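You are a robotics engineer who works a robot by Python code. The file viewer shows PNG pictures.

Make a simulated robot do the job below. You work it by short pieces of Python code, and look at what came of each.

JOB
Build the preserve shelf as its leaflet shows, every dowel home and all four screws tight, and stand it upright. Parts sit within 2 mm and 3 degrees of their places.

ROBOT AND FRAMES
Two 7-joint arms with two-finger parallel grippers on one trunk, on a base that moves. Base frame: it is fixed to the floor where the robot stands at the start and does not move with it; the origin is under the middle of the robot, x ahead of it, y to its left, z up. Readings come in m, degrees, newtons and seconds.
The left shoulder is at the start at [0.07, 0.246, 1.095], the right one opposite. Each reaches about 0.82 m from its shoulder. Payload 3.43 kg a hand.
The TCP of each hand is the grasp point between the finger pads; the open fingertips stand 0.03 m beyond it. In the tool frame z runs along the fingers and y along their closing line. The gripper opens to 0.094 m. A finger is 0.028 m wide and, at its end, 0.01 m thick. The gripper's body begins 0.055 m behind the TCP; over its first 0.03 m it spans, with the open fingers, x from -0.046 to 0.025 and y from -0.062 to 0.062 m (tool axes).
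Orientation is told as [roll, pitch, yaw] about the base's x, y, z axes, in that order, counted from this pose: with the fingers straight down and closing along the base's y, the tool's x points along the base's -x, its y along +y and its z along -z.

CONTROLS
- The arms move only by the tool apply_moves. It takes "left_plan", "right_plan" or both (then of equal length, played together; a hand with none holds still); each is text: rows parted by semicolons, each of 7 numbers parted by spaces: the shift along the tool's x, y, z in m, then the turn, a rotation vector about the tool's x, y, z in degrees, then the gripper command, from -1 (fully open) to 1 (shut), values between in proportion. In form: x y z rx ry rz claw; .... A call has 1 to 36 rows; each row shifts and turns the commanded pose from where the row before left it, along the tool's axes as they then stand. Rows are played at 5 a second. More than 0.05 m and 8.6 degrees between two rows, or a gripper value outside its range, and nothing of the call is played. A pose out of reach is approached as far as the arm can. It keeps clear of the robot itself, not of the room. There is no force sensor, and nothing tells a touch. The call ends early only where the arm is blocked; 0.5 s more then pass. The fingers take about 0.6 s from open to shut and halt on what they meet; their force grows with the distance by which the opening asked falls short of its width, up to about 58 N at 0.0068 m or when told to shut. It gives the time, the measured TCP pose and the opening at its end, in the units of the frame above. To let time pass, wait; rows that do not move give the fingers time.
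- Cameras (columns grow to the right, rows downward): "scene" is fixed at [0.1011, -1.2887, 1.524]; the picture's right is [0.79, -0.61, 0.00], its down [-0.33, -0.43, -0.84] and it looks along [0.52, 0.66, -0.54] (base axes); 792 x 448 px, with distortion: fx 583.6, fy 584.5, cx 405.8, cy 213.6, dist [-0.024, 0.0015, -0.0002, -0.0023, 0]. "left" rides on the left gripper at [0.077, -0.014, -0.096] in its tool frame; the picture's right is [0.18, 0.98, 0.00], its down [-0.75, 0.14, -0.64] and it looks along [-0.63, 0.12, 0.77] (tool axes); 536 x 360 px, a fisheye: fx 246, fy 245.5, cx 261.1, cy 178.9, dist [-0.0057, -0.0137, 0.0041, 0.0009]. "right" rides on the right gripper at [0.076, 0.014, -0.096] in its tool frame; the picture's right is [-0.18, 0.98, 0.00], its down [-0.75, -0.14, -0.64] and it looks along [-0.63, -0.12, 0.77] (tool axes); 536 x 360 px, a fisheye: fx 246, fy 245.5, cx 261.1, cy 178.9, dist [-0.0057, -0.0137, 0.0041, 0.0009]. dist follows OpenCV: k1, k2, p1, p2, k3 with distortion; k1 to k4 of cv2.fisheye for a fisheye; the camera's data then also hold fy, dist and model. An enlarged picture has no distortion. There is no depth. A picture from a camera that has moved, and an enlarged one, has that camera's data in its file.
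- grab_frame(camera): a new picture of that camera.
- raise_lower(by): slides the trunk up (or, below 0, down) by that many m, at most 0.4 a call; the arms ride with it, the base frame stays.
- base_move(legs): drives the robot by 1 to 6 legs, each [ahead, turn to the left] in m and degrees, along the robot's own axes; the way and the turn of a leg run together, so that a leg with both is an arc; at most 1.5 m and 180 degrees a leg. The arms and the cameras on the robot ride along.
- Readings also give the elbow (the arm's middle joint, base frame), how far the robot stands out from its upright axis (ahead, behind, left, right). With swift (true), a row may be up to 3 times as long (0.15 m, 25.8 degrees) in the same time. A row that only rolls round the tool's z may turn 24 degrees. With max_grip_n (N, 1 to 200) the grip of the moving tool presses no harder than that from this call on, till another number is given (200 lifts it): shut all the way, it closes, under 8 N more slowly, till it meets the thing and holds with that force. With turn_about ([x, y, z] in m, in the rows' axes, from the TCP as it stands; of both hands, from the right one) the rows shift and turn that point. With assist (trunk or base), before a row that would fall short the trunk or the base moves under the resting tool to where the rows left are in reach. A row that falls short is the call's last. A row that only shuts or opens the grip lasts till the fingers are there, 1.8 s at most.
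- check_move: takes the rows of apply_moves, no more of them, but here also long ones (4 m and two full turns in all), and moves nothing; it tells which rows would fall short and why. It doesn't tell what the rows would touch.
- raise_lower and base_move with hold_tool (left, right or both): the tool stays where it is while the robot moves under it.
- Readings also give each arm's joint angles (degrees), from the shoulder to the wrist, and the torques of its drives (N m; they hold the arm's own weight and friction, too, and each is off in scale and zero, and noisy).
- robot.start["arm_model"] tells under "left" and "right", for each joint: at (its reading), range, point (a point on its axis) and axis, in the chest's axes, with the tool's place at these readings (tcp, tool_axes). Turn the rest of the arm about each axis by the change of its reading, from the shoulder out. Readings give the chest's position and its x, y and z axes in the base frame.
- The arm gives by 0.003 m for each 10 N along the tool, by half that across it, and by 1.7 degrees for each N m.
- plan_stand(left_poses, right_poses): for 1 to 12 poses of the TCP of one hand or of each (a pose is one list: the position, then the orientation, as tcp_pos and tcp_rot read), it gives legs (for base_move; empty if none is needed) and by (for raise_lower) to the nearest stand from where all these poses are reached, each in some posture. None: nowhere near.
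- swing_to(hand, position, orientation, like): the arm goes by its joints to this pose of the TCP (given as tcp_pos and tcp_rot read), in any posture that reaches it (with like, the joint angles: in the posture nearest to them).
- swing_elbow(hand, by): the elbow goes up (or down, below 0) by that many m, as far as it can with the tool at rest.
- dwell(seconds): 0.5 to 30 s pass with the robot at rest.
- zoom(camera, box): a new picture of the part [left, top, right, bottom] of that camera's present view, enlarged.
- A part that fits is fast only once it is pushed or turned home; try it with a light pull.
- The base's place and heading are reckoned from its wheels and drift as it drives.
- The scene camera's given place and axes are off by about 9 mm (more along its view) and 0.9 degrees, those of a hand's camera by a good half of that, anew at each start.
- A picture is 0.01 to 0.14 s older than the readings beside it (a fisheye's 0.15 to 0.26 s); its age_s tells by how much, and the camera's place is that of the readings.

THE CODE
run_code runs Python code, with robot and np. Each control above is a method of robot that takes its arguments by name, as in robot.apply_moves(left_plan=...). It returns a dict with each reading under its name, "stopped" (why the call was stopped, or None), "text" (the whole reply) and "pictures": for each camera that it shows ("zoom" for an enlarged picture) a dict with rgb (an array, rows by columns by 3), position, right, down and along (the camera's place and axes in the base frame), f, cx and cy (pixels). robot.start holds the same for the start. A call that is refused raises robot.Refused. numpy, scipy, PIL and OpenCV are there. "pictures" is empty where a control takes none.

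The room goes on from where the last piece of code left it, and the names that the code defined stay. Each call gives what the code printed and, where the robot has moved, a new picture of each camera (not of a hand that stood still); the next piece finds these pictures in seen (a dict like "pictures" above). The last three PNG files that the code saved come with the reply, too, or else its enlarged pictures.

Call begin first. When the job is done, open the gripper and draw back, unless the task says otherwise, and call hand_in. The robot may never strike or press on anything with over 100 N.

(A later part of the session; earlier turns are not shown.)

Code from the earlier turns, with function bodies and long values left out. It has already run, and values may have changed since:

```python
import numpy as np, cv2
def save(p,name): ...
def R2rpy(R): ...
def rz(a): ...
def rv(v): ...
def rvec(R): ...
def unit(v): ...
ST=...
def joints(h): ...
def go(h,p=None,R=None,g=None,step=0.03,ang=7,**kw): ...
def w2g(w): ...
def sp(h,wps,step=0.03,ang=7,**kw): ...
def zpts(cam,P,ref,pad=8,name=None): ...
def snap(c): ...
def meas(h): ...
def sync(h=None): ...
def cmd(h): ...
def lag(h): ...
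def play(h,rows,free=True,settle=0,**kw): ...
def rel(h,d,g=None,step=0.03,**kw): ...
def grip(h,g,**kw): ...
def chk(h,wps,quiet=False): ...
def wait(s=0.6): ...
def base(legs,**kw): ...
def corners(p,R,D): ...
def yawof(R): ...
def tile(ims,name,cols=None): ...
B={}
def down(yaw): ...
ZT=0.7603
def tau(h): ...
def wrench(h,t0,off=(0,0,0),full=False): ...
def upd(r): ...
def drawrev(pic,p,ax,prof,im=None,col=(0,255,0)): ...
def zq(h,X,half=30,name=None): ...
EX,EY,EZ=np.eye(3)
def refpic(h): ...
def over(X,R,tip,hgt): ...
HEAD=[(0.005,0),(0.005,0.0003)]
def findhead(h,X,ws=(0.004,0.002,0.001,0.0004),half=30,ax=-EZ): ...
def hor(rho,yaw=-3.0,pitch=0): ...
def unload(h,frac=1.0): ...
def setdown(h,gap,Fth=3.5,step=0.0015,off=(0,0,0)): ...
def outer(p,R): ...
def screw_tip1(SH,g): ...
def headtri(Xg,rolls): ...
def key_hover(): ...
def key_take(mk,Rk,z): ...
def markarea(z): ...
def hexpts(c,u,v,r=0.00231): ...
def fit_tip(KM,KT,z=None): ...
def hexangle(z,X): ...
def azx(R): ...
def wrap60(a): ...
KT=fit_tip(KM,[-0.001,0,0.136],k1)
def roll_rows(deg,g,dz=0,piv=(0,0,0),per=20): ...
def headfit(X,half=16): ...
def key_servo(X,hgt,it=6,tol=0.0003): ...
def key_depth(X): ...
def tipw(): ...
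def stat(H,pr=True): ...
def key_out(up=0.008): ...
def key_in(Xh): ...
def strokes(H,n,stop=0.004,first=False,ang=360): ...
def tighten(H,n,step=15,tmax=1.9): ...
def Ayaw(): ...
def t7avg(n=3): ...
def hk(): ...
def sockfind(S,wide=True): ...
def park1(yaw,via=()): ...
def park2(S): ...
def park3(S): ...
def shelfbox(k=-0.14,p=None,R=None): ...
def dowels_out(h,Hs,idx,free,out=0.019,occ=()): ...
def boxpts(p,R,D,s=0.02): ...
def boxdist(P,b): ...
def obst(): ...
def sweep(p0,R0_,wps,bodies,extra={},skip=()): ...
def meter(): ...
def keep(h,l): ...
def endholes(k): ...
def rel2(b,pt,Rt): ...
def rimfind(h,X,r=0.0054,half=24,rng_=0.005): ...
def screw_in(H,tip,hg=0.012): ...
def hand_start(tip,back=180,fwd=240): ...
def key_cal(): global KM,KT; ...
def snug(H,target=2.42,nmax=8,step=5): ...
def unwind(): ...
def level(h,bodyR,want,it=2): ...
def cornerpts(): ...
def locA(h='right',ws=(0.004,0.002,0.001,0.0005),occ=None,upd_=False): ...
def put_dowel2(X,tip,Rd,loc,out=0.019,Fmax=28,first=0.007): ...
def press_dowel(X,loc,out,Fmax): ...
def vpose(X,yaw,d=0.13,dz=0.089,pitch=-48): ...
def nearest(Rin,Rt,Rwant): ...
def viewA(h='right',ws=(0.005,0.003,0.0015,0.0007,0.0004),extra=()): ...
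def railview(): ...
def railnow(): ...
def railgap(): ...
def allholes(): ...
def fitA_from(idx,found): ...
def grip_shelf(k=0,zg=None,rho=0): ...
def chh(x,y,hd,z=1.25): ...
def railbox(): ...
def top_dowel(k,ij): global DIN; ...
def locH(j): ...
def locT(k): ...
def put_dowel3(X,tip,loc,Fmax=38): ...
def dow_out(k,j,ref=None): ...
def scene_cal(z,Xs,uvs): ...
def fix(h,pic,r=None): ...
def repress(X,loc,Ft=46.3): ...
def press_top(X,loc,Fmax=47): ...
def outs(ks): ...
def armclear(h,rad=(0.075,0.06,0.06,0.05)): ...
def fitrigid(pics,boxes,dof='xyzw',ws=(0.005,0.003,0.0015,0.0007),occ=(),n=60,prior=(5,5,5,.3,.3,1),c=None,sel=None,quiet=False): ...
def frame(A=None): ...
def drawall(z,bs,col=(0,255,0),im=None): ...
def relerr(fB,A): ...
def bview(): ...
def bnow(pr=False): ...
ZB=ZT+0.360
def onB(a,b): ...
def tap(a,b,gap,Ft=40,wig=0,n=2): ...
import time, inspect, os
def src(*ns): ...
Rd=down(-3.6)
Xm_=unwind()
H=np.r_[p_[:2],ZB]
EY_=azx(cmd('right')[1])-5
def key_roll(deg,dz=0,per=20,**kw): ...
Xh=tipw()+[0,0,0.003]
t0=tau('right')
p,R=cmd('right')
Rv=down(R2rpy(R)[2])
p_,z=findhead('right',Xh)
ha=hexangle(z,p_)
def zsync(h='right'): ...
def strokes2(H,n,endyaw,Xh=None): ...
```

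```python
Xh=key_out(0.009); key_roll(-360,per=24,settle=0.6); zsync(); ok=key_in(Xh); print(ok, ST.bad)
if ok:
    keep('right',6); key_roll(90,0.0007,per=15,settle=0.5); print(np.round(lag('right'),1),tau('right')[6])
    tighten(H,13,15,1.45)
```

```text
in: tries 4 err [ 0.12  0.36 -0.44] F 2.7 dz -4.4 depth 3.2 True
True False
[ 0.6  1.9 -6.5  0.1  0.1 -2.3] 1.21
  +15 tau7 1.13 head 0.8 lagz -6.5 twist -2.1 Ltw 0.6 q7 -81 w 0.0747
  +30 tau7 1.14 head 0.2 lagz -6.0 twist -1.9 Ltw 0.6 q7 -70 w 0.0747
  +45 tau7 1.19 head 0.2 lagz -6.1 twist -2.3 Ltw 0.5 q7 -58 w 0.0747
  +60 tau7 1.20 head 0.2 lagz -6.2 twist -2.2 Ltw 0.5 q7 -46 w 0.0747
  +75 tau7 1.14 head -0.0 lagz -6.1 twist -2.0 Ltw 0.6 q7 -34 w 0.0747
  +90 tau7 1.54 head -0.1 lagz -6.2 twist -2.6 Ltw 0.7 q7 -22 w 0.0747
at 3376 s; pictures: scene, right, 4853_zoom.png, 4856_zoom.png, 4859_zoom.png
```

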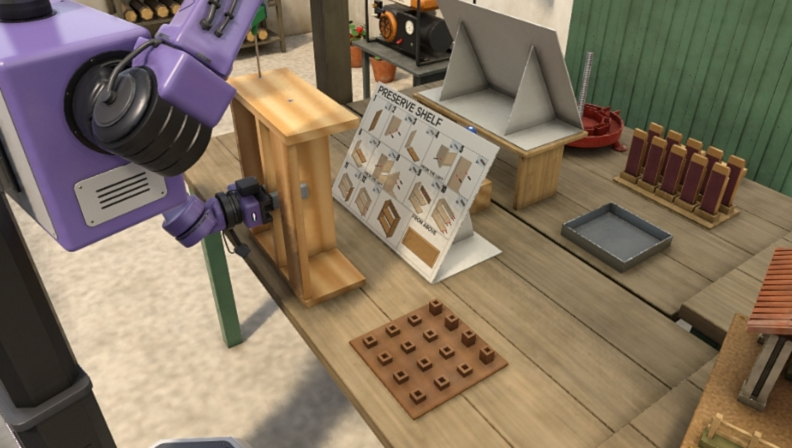

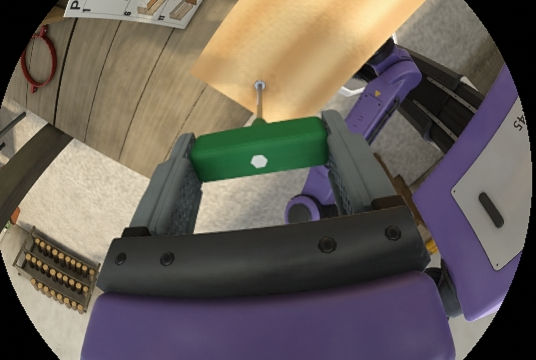

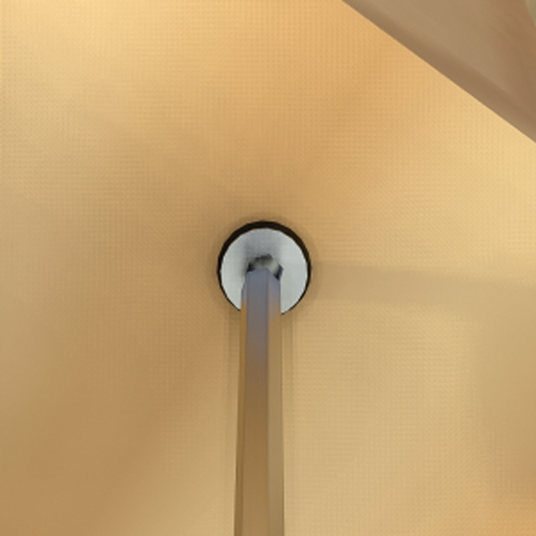

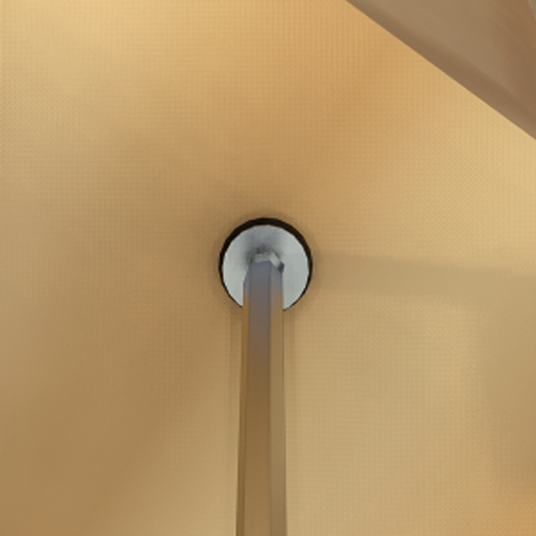

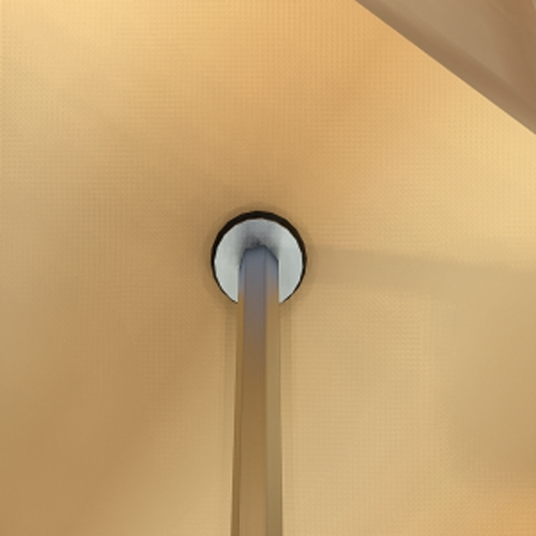

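```python
snug(H,target=2.45,nmax=9)
z=zq('right',tipw(),16); tile([z['rgb']],'a.png')
```

```text
start 1.45
  +5 tau 1.52 twist -2.9 Ltw 1.0 lagz -6.1
  +10 tau 1.94 twist -3.3 Ltw 1.1 lagz -6.2
  +15 tau 2.14 twist -3.6 Ltw 1.3 lagz -6.4
  +20 tau 2.33 twist -4.6 Ltw 1.8 lagz -6.3
  +25 tau 2.41 twist -4.4 Ltw 2.3 lagz -6.6
  +30 tau 2.74 twist -5.0 Ltw 2.6 lagz -6.1
at 3394 s; pictures: scene, right, left, a.png
```

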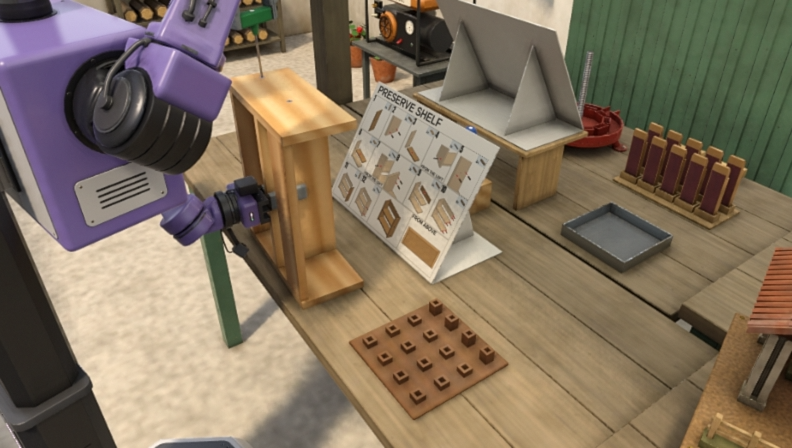

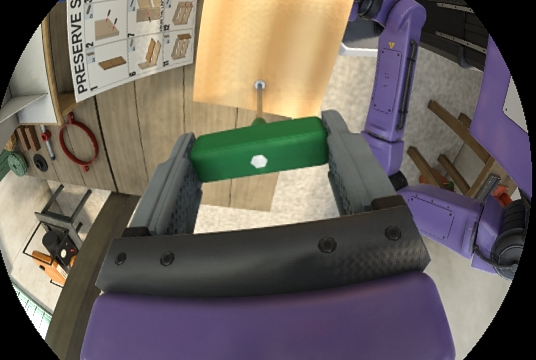

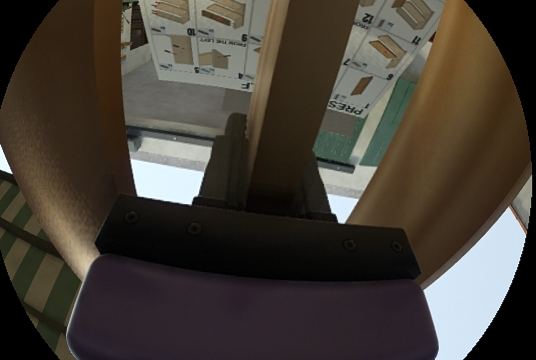

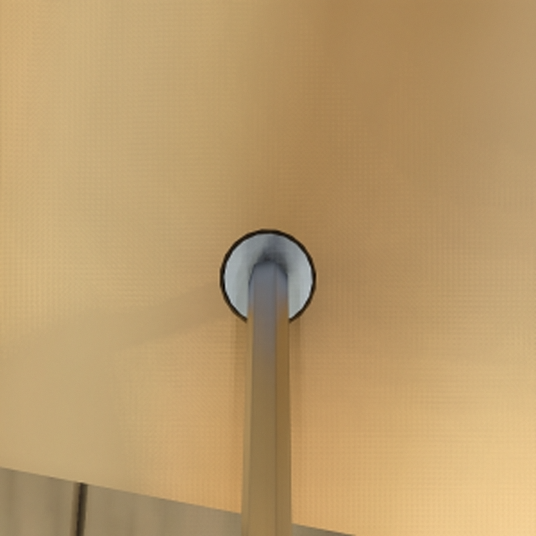

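```python
Xb_=unwind(); wait(0.5); sync('right'); unload('left'); print(joints('right'))
p,R=cmd('right'); print(p,R2rpy(R))
# roll back to the usual yaw (turning forward so that the wrist does not wind up)
cur=azx(R); tgt=azx(Rd); d=(cur-tgt)%360; print('roll',d)
key_roll(d,per=24,settle=0.5); p,R=cmd('right')
Xm0=np.r_[Xm_[:2],ZB]
sp('right',[(p+[0,0,0.01],Rd),(over(Xm0,Rd,KT,0.028),Rd,None,0.02)],settle=0.6)
z=key_cal(); p_,z=findhead('right',Xm0); ha=hexangle(z,p_); a=-wrap60(ha-azx(z['tR'])); print(p_,ha,a,joints('right'))
tile([drawrev(z,p_,-EZ,HEAD)],'a.png')
```

```text
unwound 9 0.1
unloaded [ 0.1  0.4  0.4 -0.   0.  -0. ]
[ 139.9   -4.1   65.7   69.6   -0.4 -107.    -3.1]
[ 0.5698 -0.2539  1.2855] [ -0.0838  -0.0127 108.2968]
roll 111.89680235124808
KM [1.556  0.3136 5.    ]
key tip [  0.36   0.21 136.  ] inl 0.72
head [1.73 2.47 0.  ] score 0.95 (50, np.float64(1.0))
[ 0.5578 -0.393   1.1203] 28.0 28.25695569163915 [157.5  17.6  52.5 100.3   0.5 -96.4  96.8]
at 3407 s; pictures: scene, right, left, a.png
```

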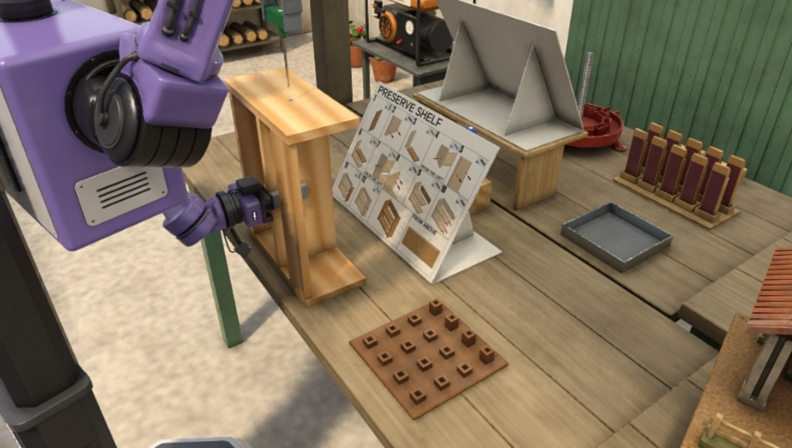

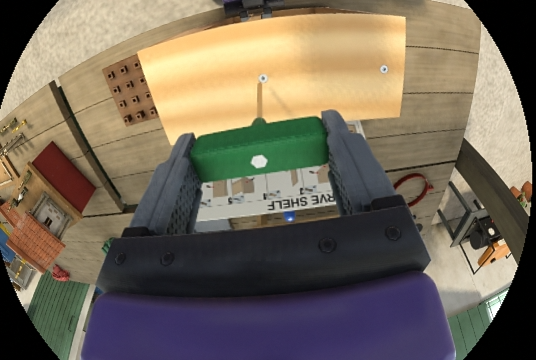

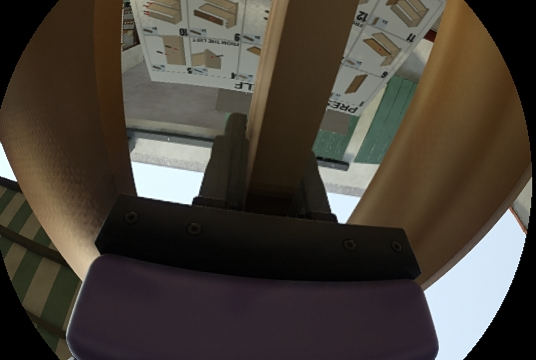

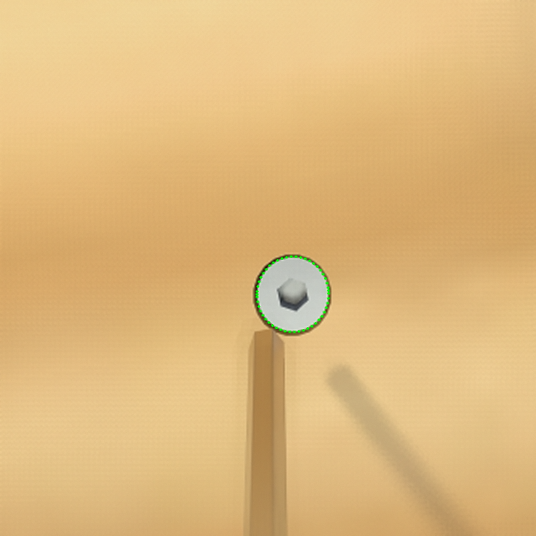

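```python
H=p_.copy()
sp('right',[(over(p_,Rd,KT,0.008)+ (cmd('right')[0]-meas('right')[0])*[1,1,0],None,None,0.008)],settle=0.5,free=False)
key_roll(a-60,per=15,settle=0.6); zsync(); ok=key_in(p_-[0,0,0.0003]); print(ok)
if ok:
    keep('right',6); snug(H,target=2.3,nmax=6,step=3)
```

```text
in: tries 1 err [-0.06  0.33  0.74] F 6.1 dz -3.4 depth 3.2 True
True
start 0.11
  +3 tau 0.11 twist -0.0 Ltw 0.1 lagz -6.6
  +6 tau 1.01 twist -2.1 Ltw -0.0 lagz -6.7
  +9 tau 1.75 twist -3.4 Ltw 1.0 lagz -7.3
  +12 tau 2.36 twist -4.7 Ltw 1.8 lagz -7.6
at 3427 s; pictures: scene, right, left, 4936_zoom.png, 4939_zoom.png, 4942_zoom.png
```

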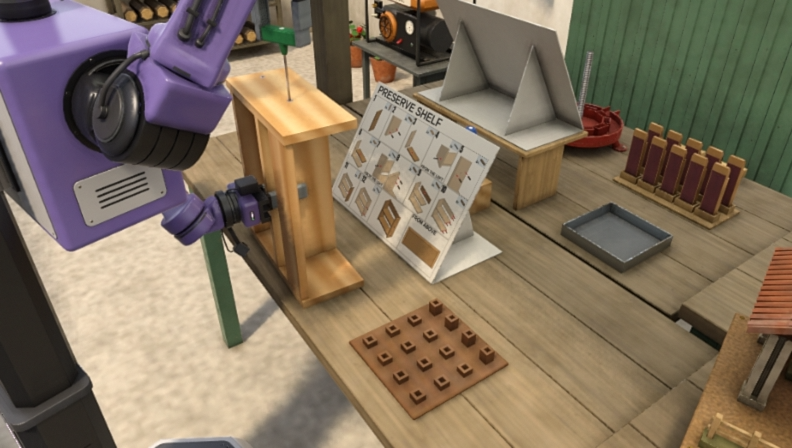

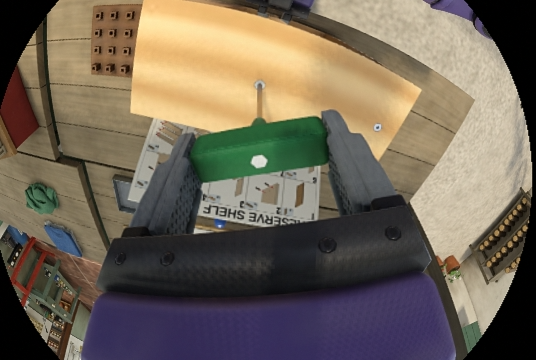

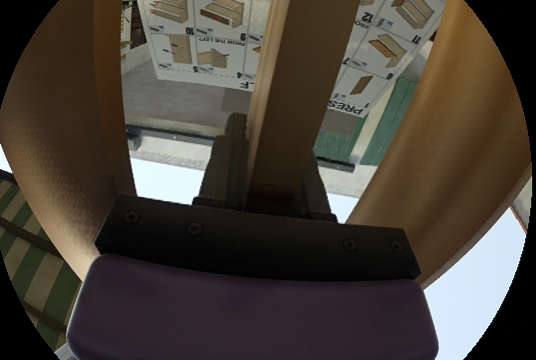

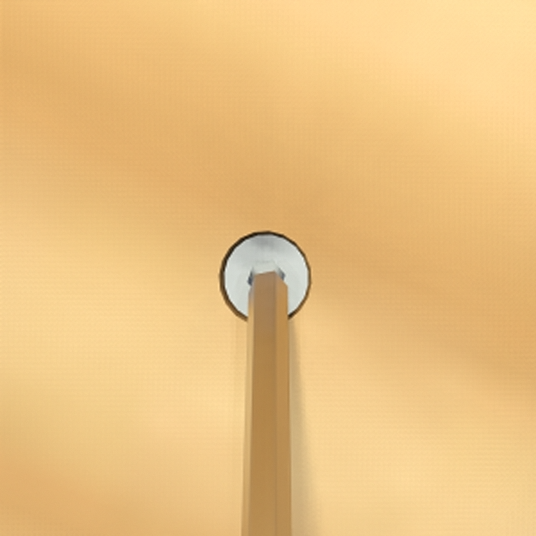

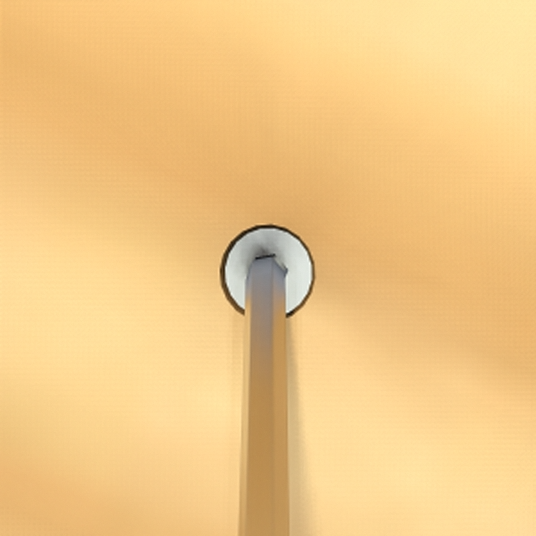

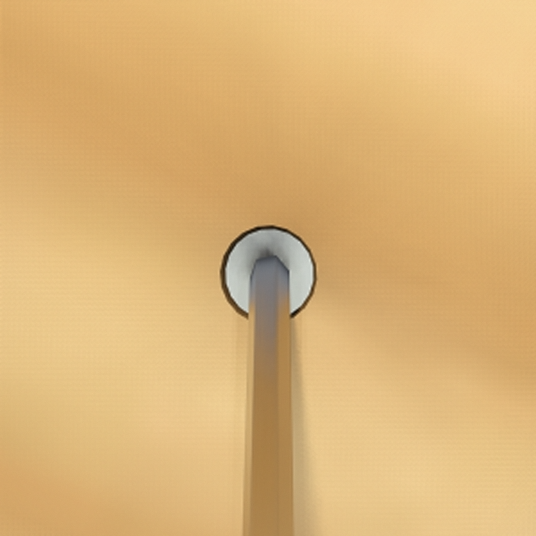

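```python
Xm_=unwind(); wait(0.5); sync('right'); unload('left')
p,R=cmd('right')
sp('right',[(np.r_[p[:2],1.32],Rd),(np.array([0.60,-0.60,1.32]),Rd)],settle=0.6)
z1=zpts('right',np.array([[0.72,-0.19,0.78],[0.72,-0.62,0.78],[0.885,-0.19,1.025],[0.885,-0.62,1.025]]),refpic('right'),5)
r=robot.zoom(camera='scene',box=[320,70,520,290]); z2=r['pictures']['zoom']
save(z2['rgb'],'b.png') if False else None
from PIL import Image
Image.fromarray(z2['rgb']).save('b.png'); Image.fromarray(np.ascontiguousarray(z1['rgb'][::-1,::-1])).save('a.png')
```

```text
unwound 6 0.19
unloaded [ 0.   0.   0.1  0.  -0.   0.1]
at 3437 s; pictures: scene, right, left, b.png, a.png
```

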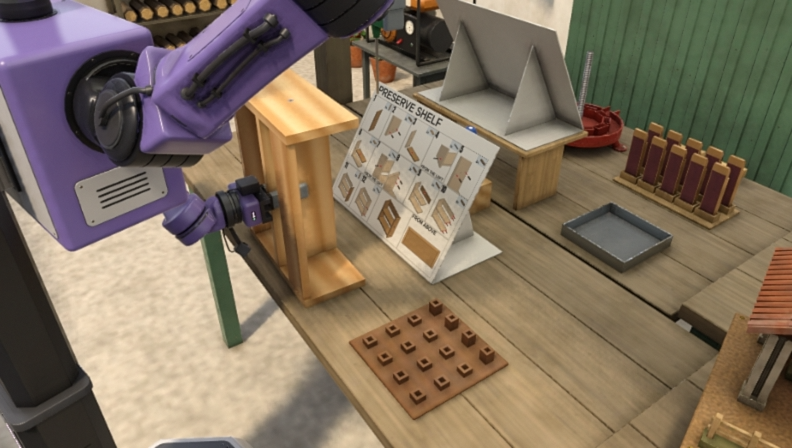

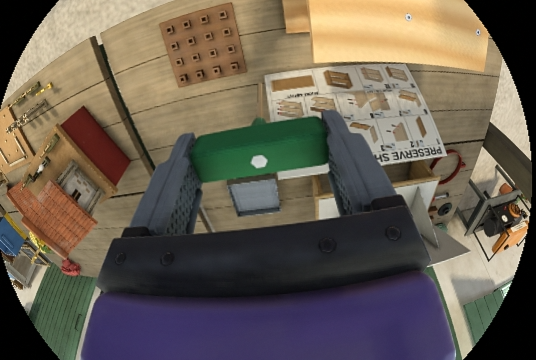

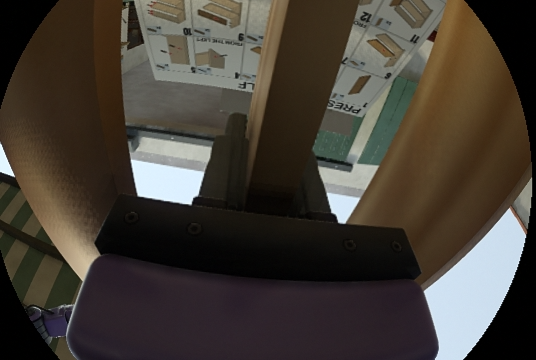

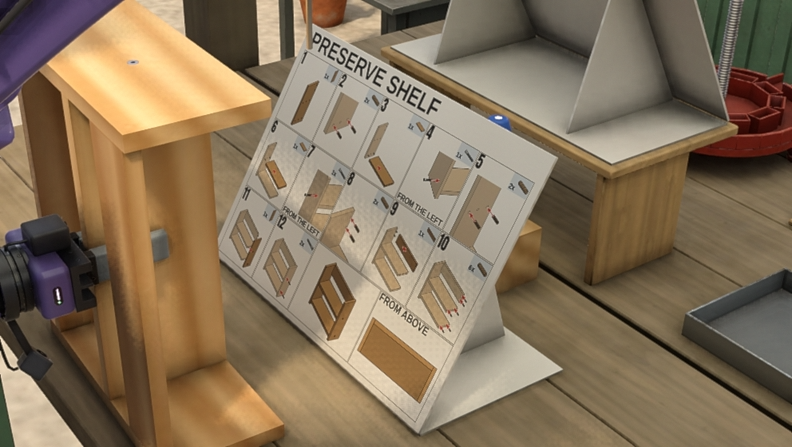

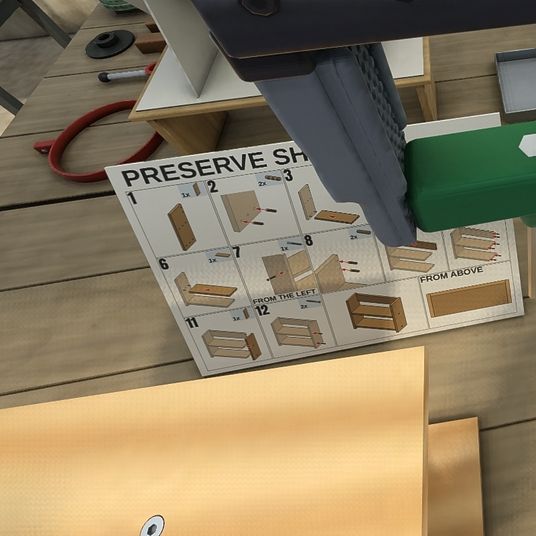

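```python
src('hor','obst','zpts','snap','shelfbox')
pA,RA,DA=B['A']; pl,Rl=meas('left'); print(pl,R2rpy(Rl),yawof(RA))
# frame pose from the two screw heads
Xm_s=p_.copy(); print(Xm_s,Xb_, np.degrees(np.arctan2(-(Xb_-Xm_s)[0],(Xb_-Xm_s)[1])))
print({k:(np.round(v[0],3),np.round(v[2],3)) for k,v in obst().items()})
```

```text
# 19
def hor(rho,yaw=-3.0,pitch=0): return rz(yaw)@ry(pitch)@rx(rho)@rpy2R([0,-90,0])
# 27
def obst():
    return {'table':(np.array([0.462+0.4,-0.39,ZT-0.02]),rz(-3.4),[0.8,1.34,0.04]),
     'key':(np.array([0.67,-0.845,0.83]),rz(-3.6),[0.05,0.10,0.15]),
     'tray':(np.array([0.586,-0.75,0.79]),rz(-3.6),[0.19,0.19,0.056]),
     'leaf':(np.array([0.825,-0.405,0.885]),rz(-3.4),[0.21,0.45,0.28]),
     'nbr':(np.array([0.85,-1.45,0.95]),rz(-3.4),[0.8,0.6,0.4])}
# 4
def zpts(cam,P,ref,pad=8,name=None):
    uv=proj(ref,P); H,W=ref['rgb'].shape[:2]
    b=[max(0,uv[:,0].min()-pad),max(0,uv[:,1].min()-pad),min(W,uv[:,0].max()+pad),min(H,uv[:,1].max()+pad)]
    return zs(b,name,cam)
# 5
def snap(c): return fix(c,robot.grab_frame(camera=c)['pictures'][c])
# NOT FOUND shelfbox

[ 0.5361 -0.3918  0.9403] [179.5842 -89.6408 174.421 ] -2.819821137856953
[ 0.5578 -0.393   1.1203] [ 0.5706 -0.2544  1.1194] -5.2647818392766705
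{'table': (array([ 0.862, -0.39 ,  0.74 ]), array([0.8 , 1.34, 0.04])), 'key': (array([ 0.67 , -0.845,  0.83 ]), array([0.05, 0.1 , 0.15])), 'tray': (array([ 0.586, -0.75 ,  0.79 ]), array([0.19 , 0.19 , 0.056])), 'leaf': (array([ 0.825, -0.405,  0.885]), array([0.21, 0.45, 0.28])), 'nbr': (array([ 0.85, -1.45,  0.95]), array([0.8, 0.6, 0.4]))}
at 3437 s; pictures: none, as the robot has not moved
```

```python
yN=-5.2; dR=rz(yN-yawof(RA)); 
oldm=onB(0,0); c0=np.r_[oldm[:2],pA[2]]; A1=(np.r_[Xm_s[:2],pA[2]]+dR@(pA-c0),dR@RA,DA)
def full(A):
    f=frame(A); p,R,D=A; return f+[(p+R@np.array([0,0,0.344]),R,D)]
FB=full(A1)
sp('right',[(np.array([0.66,-0.72,1.30]),down(-60))],settle=0.6)
pr=snap('right'); P=np.concatenate([corners(*b) for b in FB])
z1=zpts('right',P,pr,6)
FB2=fitrigid([z1],FB,dof='xyw',ws=(0.004,0.002,0.001))
Image.fromarray(np.array(drawall(z1,FB2))).save('a.png'); print(FB2[0][0],yawof(FB2[0][1]))
```

```text
Traceback (most recent call last):
  File "code280", line 9, in <module>
    z1=zpts('right',P,pr,6)
Refused: -29.96059904563836 is not a number from 0 to 360
at 3440 s; pictures: scene, right
```

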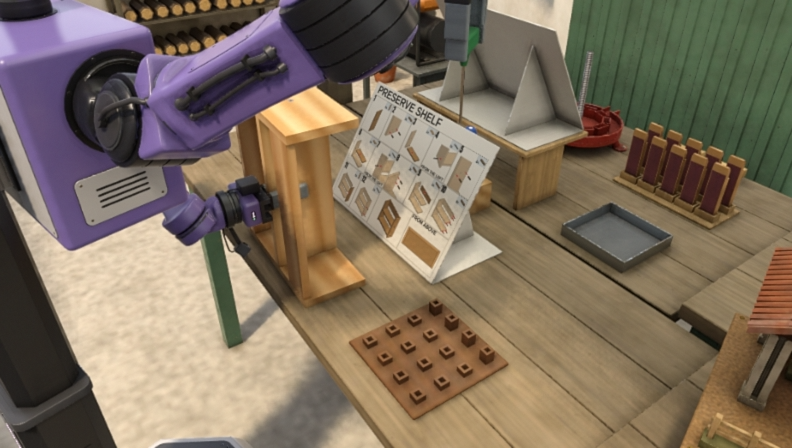

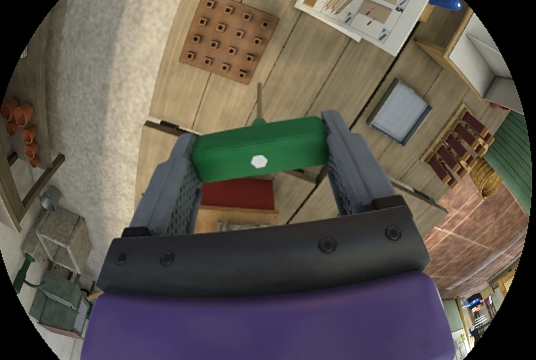

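```python
sp('right',[(np.array([0.68,-0.70,1.30]),down(10)),(np.array([0.68,-0.68,1.30]),down(75))],settle=0.6)
pr=snap('right'); z1=zpts('right',P,pr,6)
FB2=fitrigid([z1],FB,dof='xyw',ws=(0.004,0.002,0.001))
Image.fromarray(np.array(drawall(z1,FB2))).save('a.png'); print(FB2[0][0],yawof(FB2[0][1]))
```

```text
rigid n=727 inl=0.49 rms=0.153 x [-0.09 -0.03 -0.76] sd [0.04 0.02 0.02]
[ 0.5594 -0.3753  0.7683] -5.959703130526571
at 3445 s; pictures: scene, right, a.png
```

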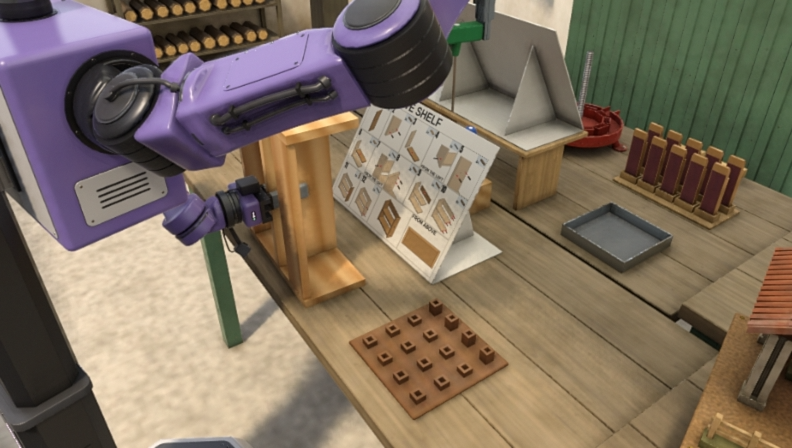

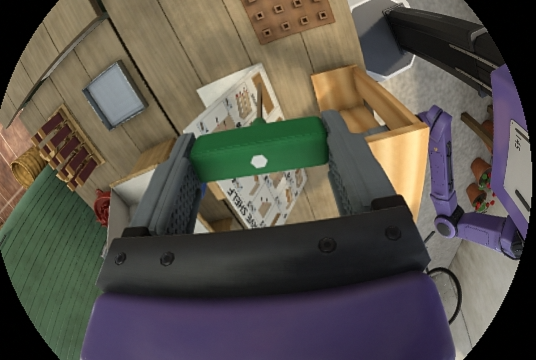

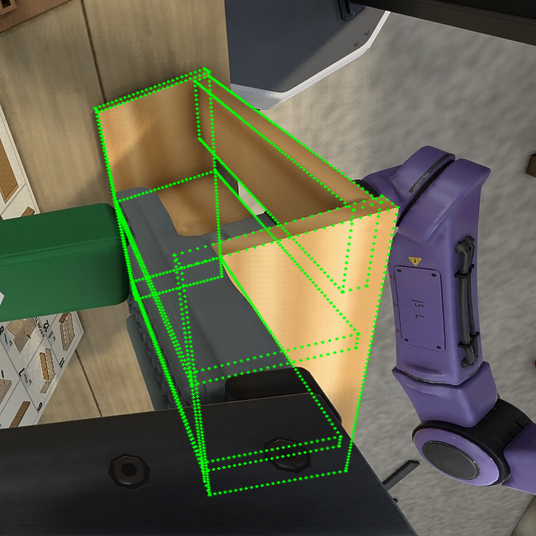

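```python
pl,Rl=meas('left'); BODY=[rel2(b,pl,Rl) for b in FB2]; bodyR=BODY[0][1]
print([np.round(b[0],3) for b in BODY])
sp('right',[(np.array([0.62,-0.74,1.28]),Rd),(np.array([0.52,-0.84,1.22]),Rd)],settle=0.5)
print(joints('right'),ST.r['right_elbow'])
t0=tau('left'); sp('left',[(cmd('left')[0]+[0,0,0.012],None,None,0.003),(cmd('left')[0]+[0,0,0.035],None,None,0.008)],settle=0.6,free=False)
print(np.round(lag('left'),1),wrench('left',t0),ST.r['left_width'],joints('left'))
```

```text
[array([0.173, 0.018, 0.02 ]), array([0.001, 0.   , 0.021]), array([0.001, 0.14 , 0.021]), array([ 0.001, -0.092, -0.036]), array([-0.171,  0.018,  0.022])]
right hand would fall short: row 10, 11, 12 (row 10: joint 1, 6 at its end (1 is at the shoulder); short by 0.028 m and 0.0 degrees; another posture of the arm reaches the last pose; with assist the robot looks for a place from which the rows are in reach)
Traceback (most recent call last):
  File "code282", line 4, in <module>
    sp('right',[(np.array([0.62,-0.74,1.28]),Rd),(np.array([0.52,-0.84,1.22]),Rd)],settle=0.5)
    ~~^^^^^^^^^^^^^^^^^^^^^^^^^^^^^^^^^^^^^^^^^^^^^^^^^^^^^^^^^^^^^^^^^^^^^^^^^^^^^^^^^^^^^^^^
RuntimeError: not in reach
at 3445 s; pictures: scene
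```

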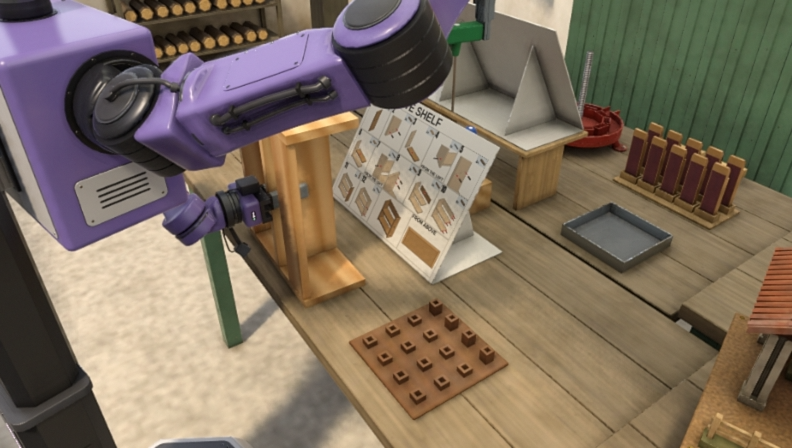

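```python
print(joints('right'),ST.r['right_elbow'])
for W in ([(np.array([0.68,-0.76,1.25]),down(20)),(np.array([0.64,-0.86,1.12]),Rd)],[(np.array([0.70,-0.78,1.22]),down(20)),(np.array([0.66,-0.86,1.10]),down(-40))]):
    if chk('right',W): break
sp('right',W,settle=0.5); print(joints('right'),ST.r['right_elbow'])
```

```text
[ 130.6   60.6   77.2   89.9  -10.3 -147.3   26. ] [0.4301, -0.8595, 1.3494]
every row is in reach
[ 137.2   95.6   55.7  102.1  -44.7 -129.6   67.8] [0.3211, -0.9335, 1.2343]
at 3449 s; pictures: scene, right
```

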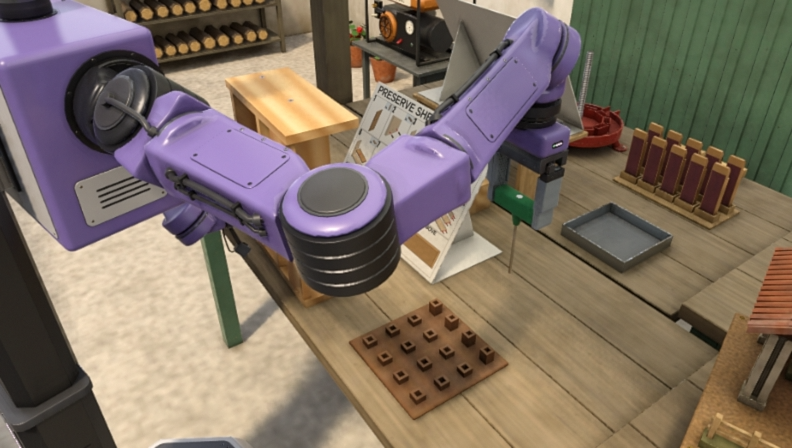

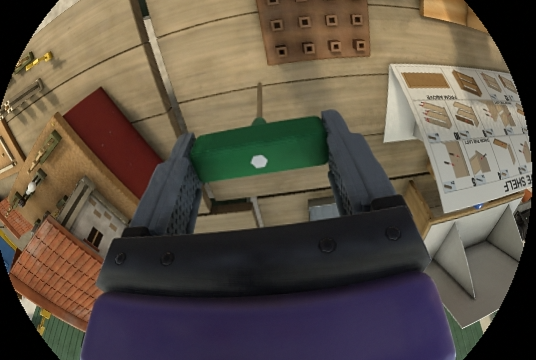

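```python
t0=tau('left'); sp('left',[(cmd('left')[0]+[0,0,0.012],None,None,0.003),(cmd('left')[0]+[0,0,0.035],None,None,0.008)],settle=0.6,free=False)
print(np.round(lag('left'),1),wrench('left',t0),ST.r['left_width'],joints('left'))
```

```text
[-1.4 -0.1 -0.   0.2  0.  -0.2] [ -0.3227  -0.1704 -17.1107] 0.0201 [  38.4   24.1   78.6  115.3  -88.9  100.6 -115.6]
at 3452 s; pictures: scene, left
```

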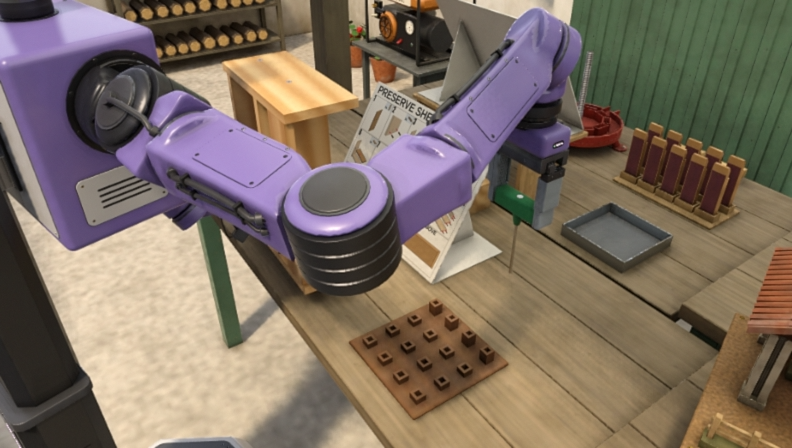

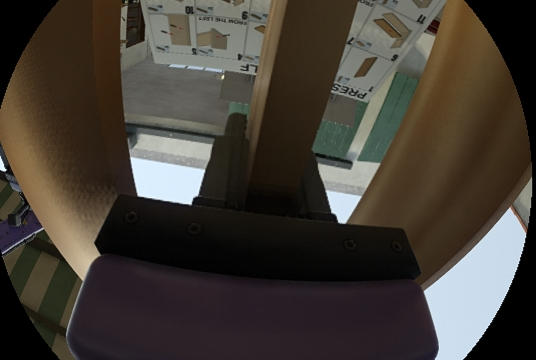

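```python
base([[-0.14,0]],hold_tool='left'); print(meas('left')[0],R2rpy(meas('left')[1]),joints('left'))
Y=-3.4
W=[(np.array([0.54,-0.37,1.05]),hor(0,Y)),(np.array([0.55,-0.33,1.05]),hor(-90,Y)),(np.array([0.55,0.05,1.0]),hor(-90,Y)),(np.array([0.615,0.05,1.0]),hor(-90,Y)),(np.array([0.615,0.05,0.93]),hor(-90,Y))]
print(chk('left',W))
p,R=cmd('left'); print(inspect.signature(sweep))
cp=np.array(ST.r['chest position']); ext={'trunk':(cp+[0,0,0.0],rz(9.8),[0.28,0.50,0.40])}
sweep(p,R,W,BODY,extra=ext,skip=('key',))
Rf=hor(-90,Y); print([np.round(Rf@b[0],3) for b in BODY]); C=np.concatenate([corners(Rf@b[0],Rf@b[1],b[2]) for b in BODY]); print(C.min(0),C.max(0))
```

```text
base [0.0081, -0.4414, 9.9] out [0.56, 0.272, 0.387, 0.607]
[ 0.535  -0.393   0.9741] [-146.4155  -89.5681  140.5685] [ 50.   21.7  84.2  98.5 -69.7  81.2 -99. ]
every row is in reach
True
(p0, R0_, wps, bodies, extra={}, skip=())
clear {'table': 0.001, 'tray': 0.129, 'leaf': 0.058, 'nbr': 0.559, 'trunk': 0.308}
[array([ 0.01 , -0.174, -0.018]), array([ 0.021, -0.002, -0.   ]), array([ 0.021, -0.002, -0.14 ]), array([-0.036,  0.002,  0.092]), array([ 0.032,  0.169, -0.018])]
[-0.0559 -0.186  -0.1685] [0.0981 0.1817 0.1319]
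at 3457 s; pictures: scene, right, left
```

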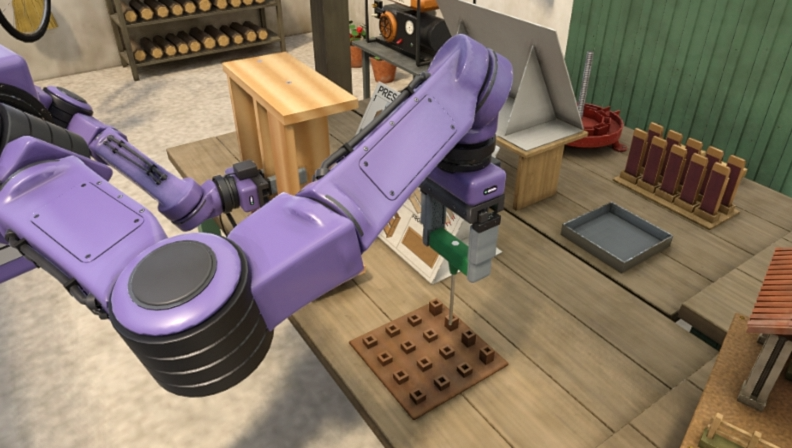

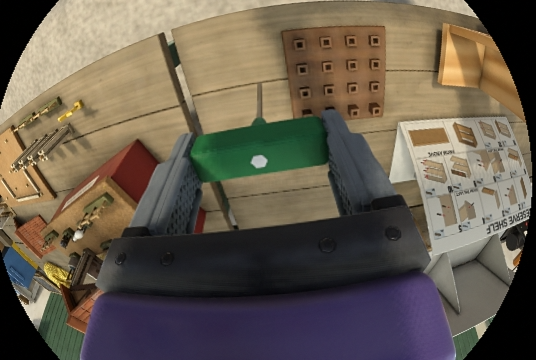

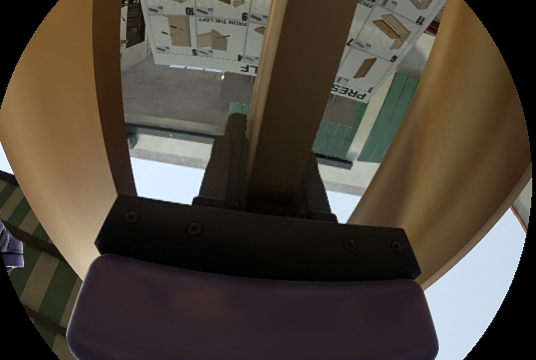

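```python
sp('left',[(np.array([0.535,-0.385,1.05]),hor(0,Y),None,0.012)],settle=0.5,free=False)
sp('left',[(np.array([0.54,-0.33,1.05]),hor(-90,Y))],ang=4,settle=0.6,free=False)
print(np.round(lag('left'),1),ST.r['left_width'],joints('left'))
```

```text
[ 0.6 -0.5 -0.5 -0.3  0.1  0.1] 0.0201 [ 40.9  33.1 104.1 113.9 -61.7  72.2 -22.7]
at 3465 s; pictures: scene, left
```

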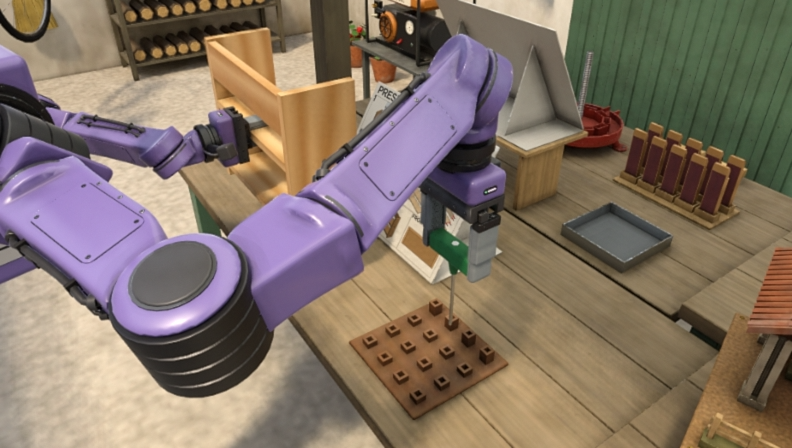

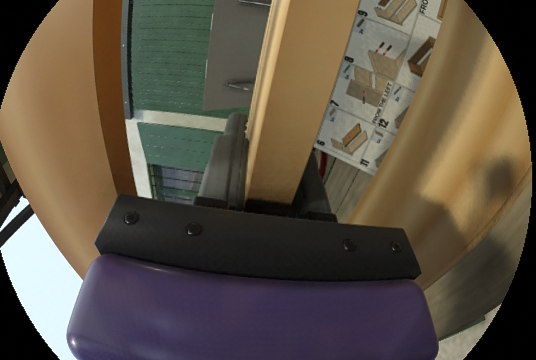

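```python
sp('left',[(np.array([0.55,0.04,1.01]),hor(-90,Y),None,0.02),(np.array([0.62,0.04,0.99]),None,None,0.015)],settle=0.6,free=False)
print(np.round(lag('left'),1),ST.r['left_width'],joints('left'))
s=snap('scene'); pt,Rt=meas('left'); cur=[(pt+Rt@b[0],Rt@b[1],b[2]) for b in BODY]
P=np.concatenate([corners(*b) for b in cur]); z=zpts('scene',np.r_[P,P-[0,0,0.08]],s,25)
foot=[(b[0]-[0,0,P[:,2].min()-ZT]-[0,0,0.15],b[1],np.array(b[2])*np.where(np.abs(b[1][2])>0.9,0.001,1)) for b in (cur[0],cur[4])]
im=drawall(z,cur); im=drawall(z,foot,col=(255,0,0),im=im); Image.fromarray(np.array(im)).save('a.png'); print(P.min(0),P.max(0))
```

```text
[-0.7 -0.9  0.8 -0.  -0.  -0.1] 0.0201 [  45.    58.8  110.    77.2 -103.    27.9   71.7]
[ 0.5651 -0.1451  0.8207] [0.7186 0.2226 1.1211]
at 3471 s; pictures: scene, left, a.png
```

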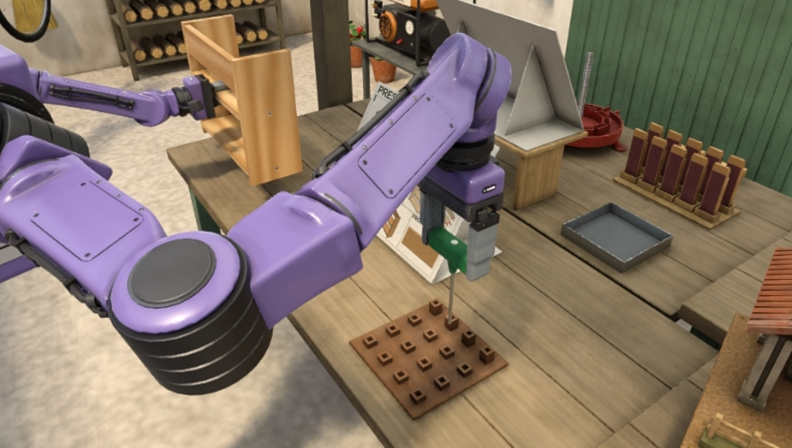

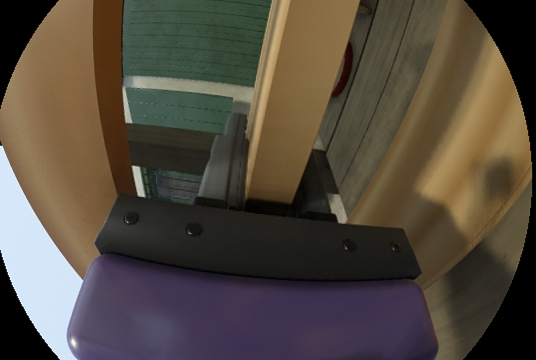

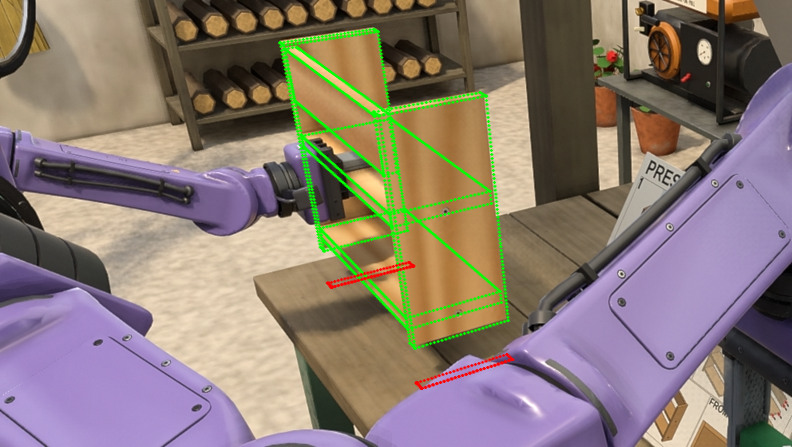

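```python
cur2=fitrigid([z],cur,dof='xyzuvw',ws=(0.004,0.002,0.001),prior=(5,5,5,2,2,2))
Q=cur2[0][1]@cur[0][1].T; print('tilt seen',np.round(rvec(Q),2))
want=hor(-90,Y)@bodyR
# snap to exactly upright
k=np.argmax(np.abs(want[2])); v=want[:,k]*np.sign(want[2,k]); c=np.cross(v,EZ); want=rv(unit(c)*np.degrees(np.arcsin(np.linalg.norm(c))))@want; print(np.round(want,3))
level('left',bodyR,want)
pt,Rt=meas('left'); P=np.concatenate([corners(pt+Rt@b[0],Rt@b[1],b[2]) for b in BODY]); gap=P[:,2].min()-ZT; print(gap)
rel('left',[0,0,-(gap-0.015)],step=0.01,free=False,settle=0.6); level('left',bodyR,want)
pt,Rt=meas('left'); P=np.concatenate([corners(pt+Rt@b[0],Rt@b[1],b[2]) for b in BODY]); gap=P[:,2].min()-ZT; print(gap)
print(setdown('left',gap-0.001,Fth=9,step=0.0015))
print(np.round(lag('left'),1))
```

```text
rigid n=2241 inl=0.65 rms=0.143 x [ 0.78  4.79  0.61  0.12 -0.15 -0.3 ] sd [0.03 0.08 0.03 0.   0.   0.  ]
tilt seen [ 0.12 -0.15 -0.3 ]
[[ 0.998 -0.     0.066]
 [-0.066  0.     0.998]
 [-0.    -1.    -0.   ]]
level [-0.02 -0.15 -0.1 ]
0.06037232907881229
level [-0.11 -0.14 -0.16]
0.016506378362582064
   [-0.3 -0.1  0.1] 1.6 z 0.9320
   [-0.5  0.1  0.3] 1.1 z 0.9310
   [-0.4 -0.3  0.3] 0.1 z 0.9304
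   [-2.1  0.4  1.4] 0.4 z 0.9286
   [-0.2  0.3  2.2] -0.3 z 0.9278
   [-1.6  0.1  7.3] -1.7 z 0.9277
   [-4.9 -0.7 14.5] -3.4 z 0.9280
True
[ 1.2 -1.2 -5.4  0.1  0.1 -0.2]
at 3483 s; pictures: scene, left
```

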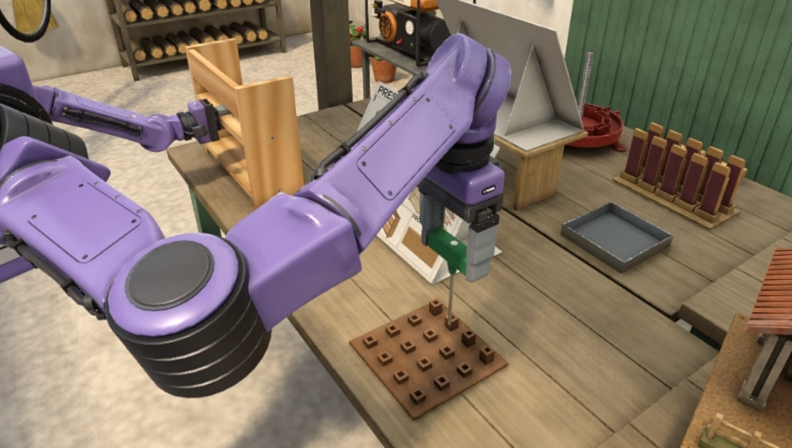

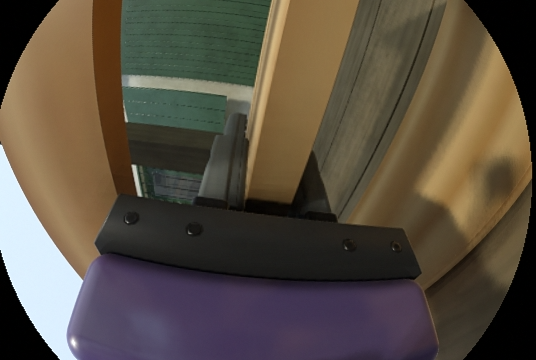

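```python
unload('left',0.8); pt,Rt=meas('left'); UP=[(pt+Rt@b[0],Rt@b[1],b[2]) for b in BODY]
grip('left',w2g(0.026),settle=0.5); print(np.round(lag('left'),1),meas('left')[0]); grip('left',w2g(0.046),settle=0.6); print(meas('left')[0],ST.r['left_width'])
p,R=cmd('left'); sp('left',[(p-R[:,2]*0.09,None,None,0.012),(p-R[:,2]*0.17,None,None,0.02)],settle=0.6,free=False); sync('left'); print(joints('left'))
```

```text
unloaded [ 1.  -0.9 -1.2 -0.1 -0.2 -0. ]
[ 0.9 -0.6 -4.3  0.   0.2 -0.1] [0.6181 0.0415 0.9313]
[0.6196 0.0425 0.9284] 0.0462
[  27.1   78.5  103.8   96.5 -109.1   55.1   63.4]
at 3491 s; pictures: scene, left
```

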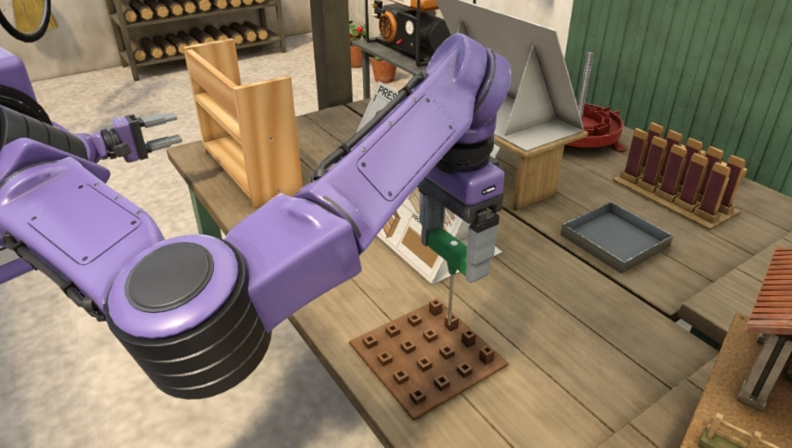

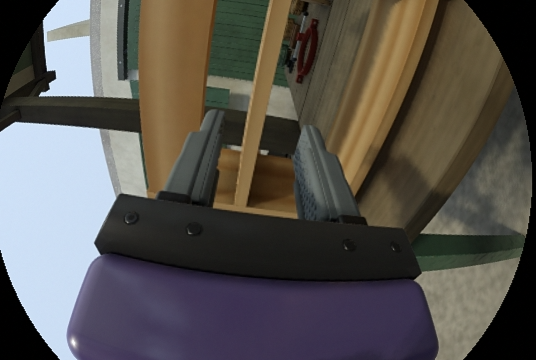

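```python
p,R=cmd('left')
W=[(np.array([0.44,0.05,1.08]),hor(-60,Y,20)),(np.array([0.46,0.05,1.17]),hor(0,Y,45))]
for W in ([(np.array([0.44,0.05,1.05]),None),(np.array([0.46,0.05,1.16]),hor(-90,Y,45))],W):
    print(chk('left',W))
print(np.round(hor(0,Y,45),2), np.round(hor(0,Y,90),2), np.round(down(Y),2))
```

```text
every row is in reach
True
every row is in reach
True
[[-0.71  0.06  0.71]
 [ 0.04  1.   -0.04]
 [-0.71  0.   -0.71]] [[-1.    0.06  0.  ]
 [ 0.06  1.    0.  ]
 [ 0.    0.   -1.  ]] [[-1.    0.06  0.  ]
 [ 0.06  1.    0.  ]
 [ 0.    0.   -1.  ]]
at 3491 s; pictures: scene
```

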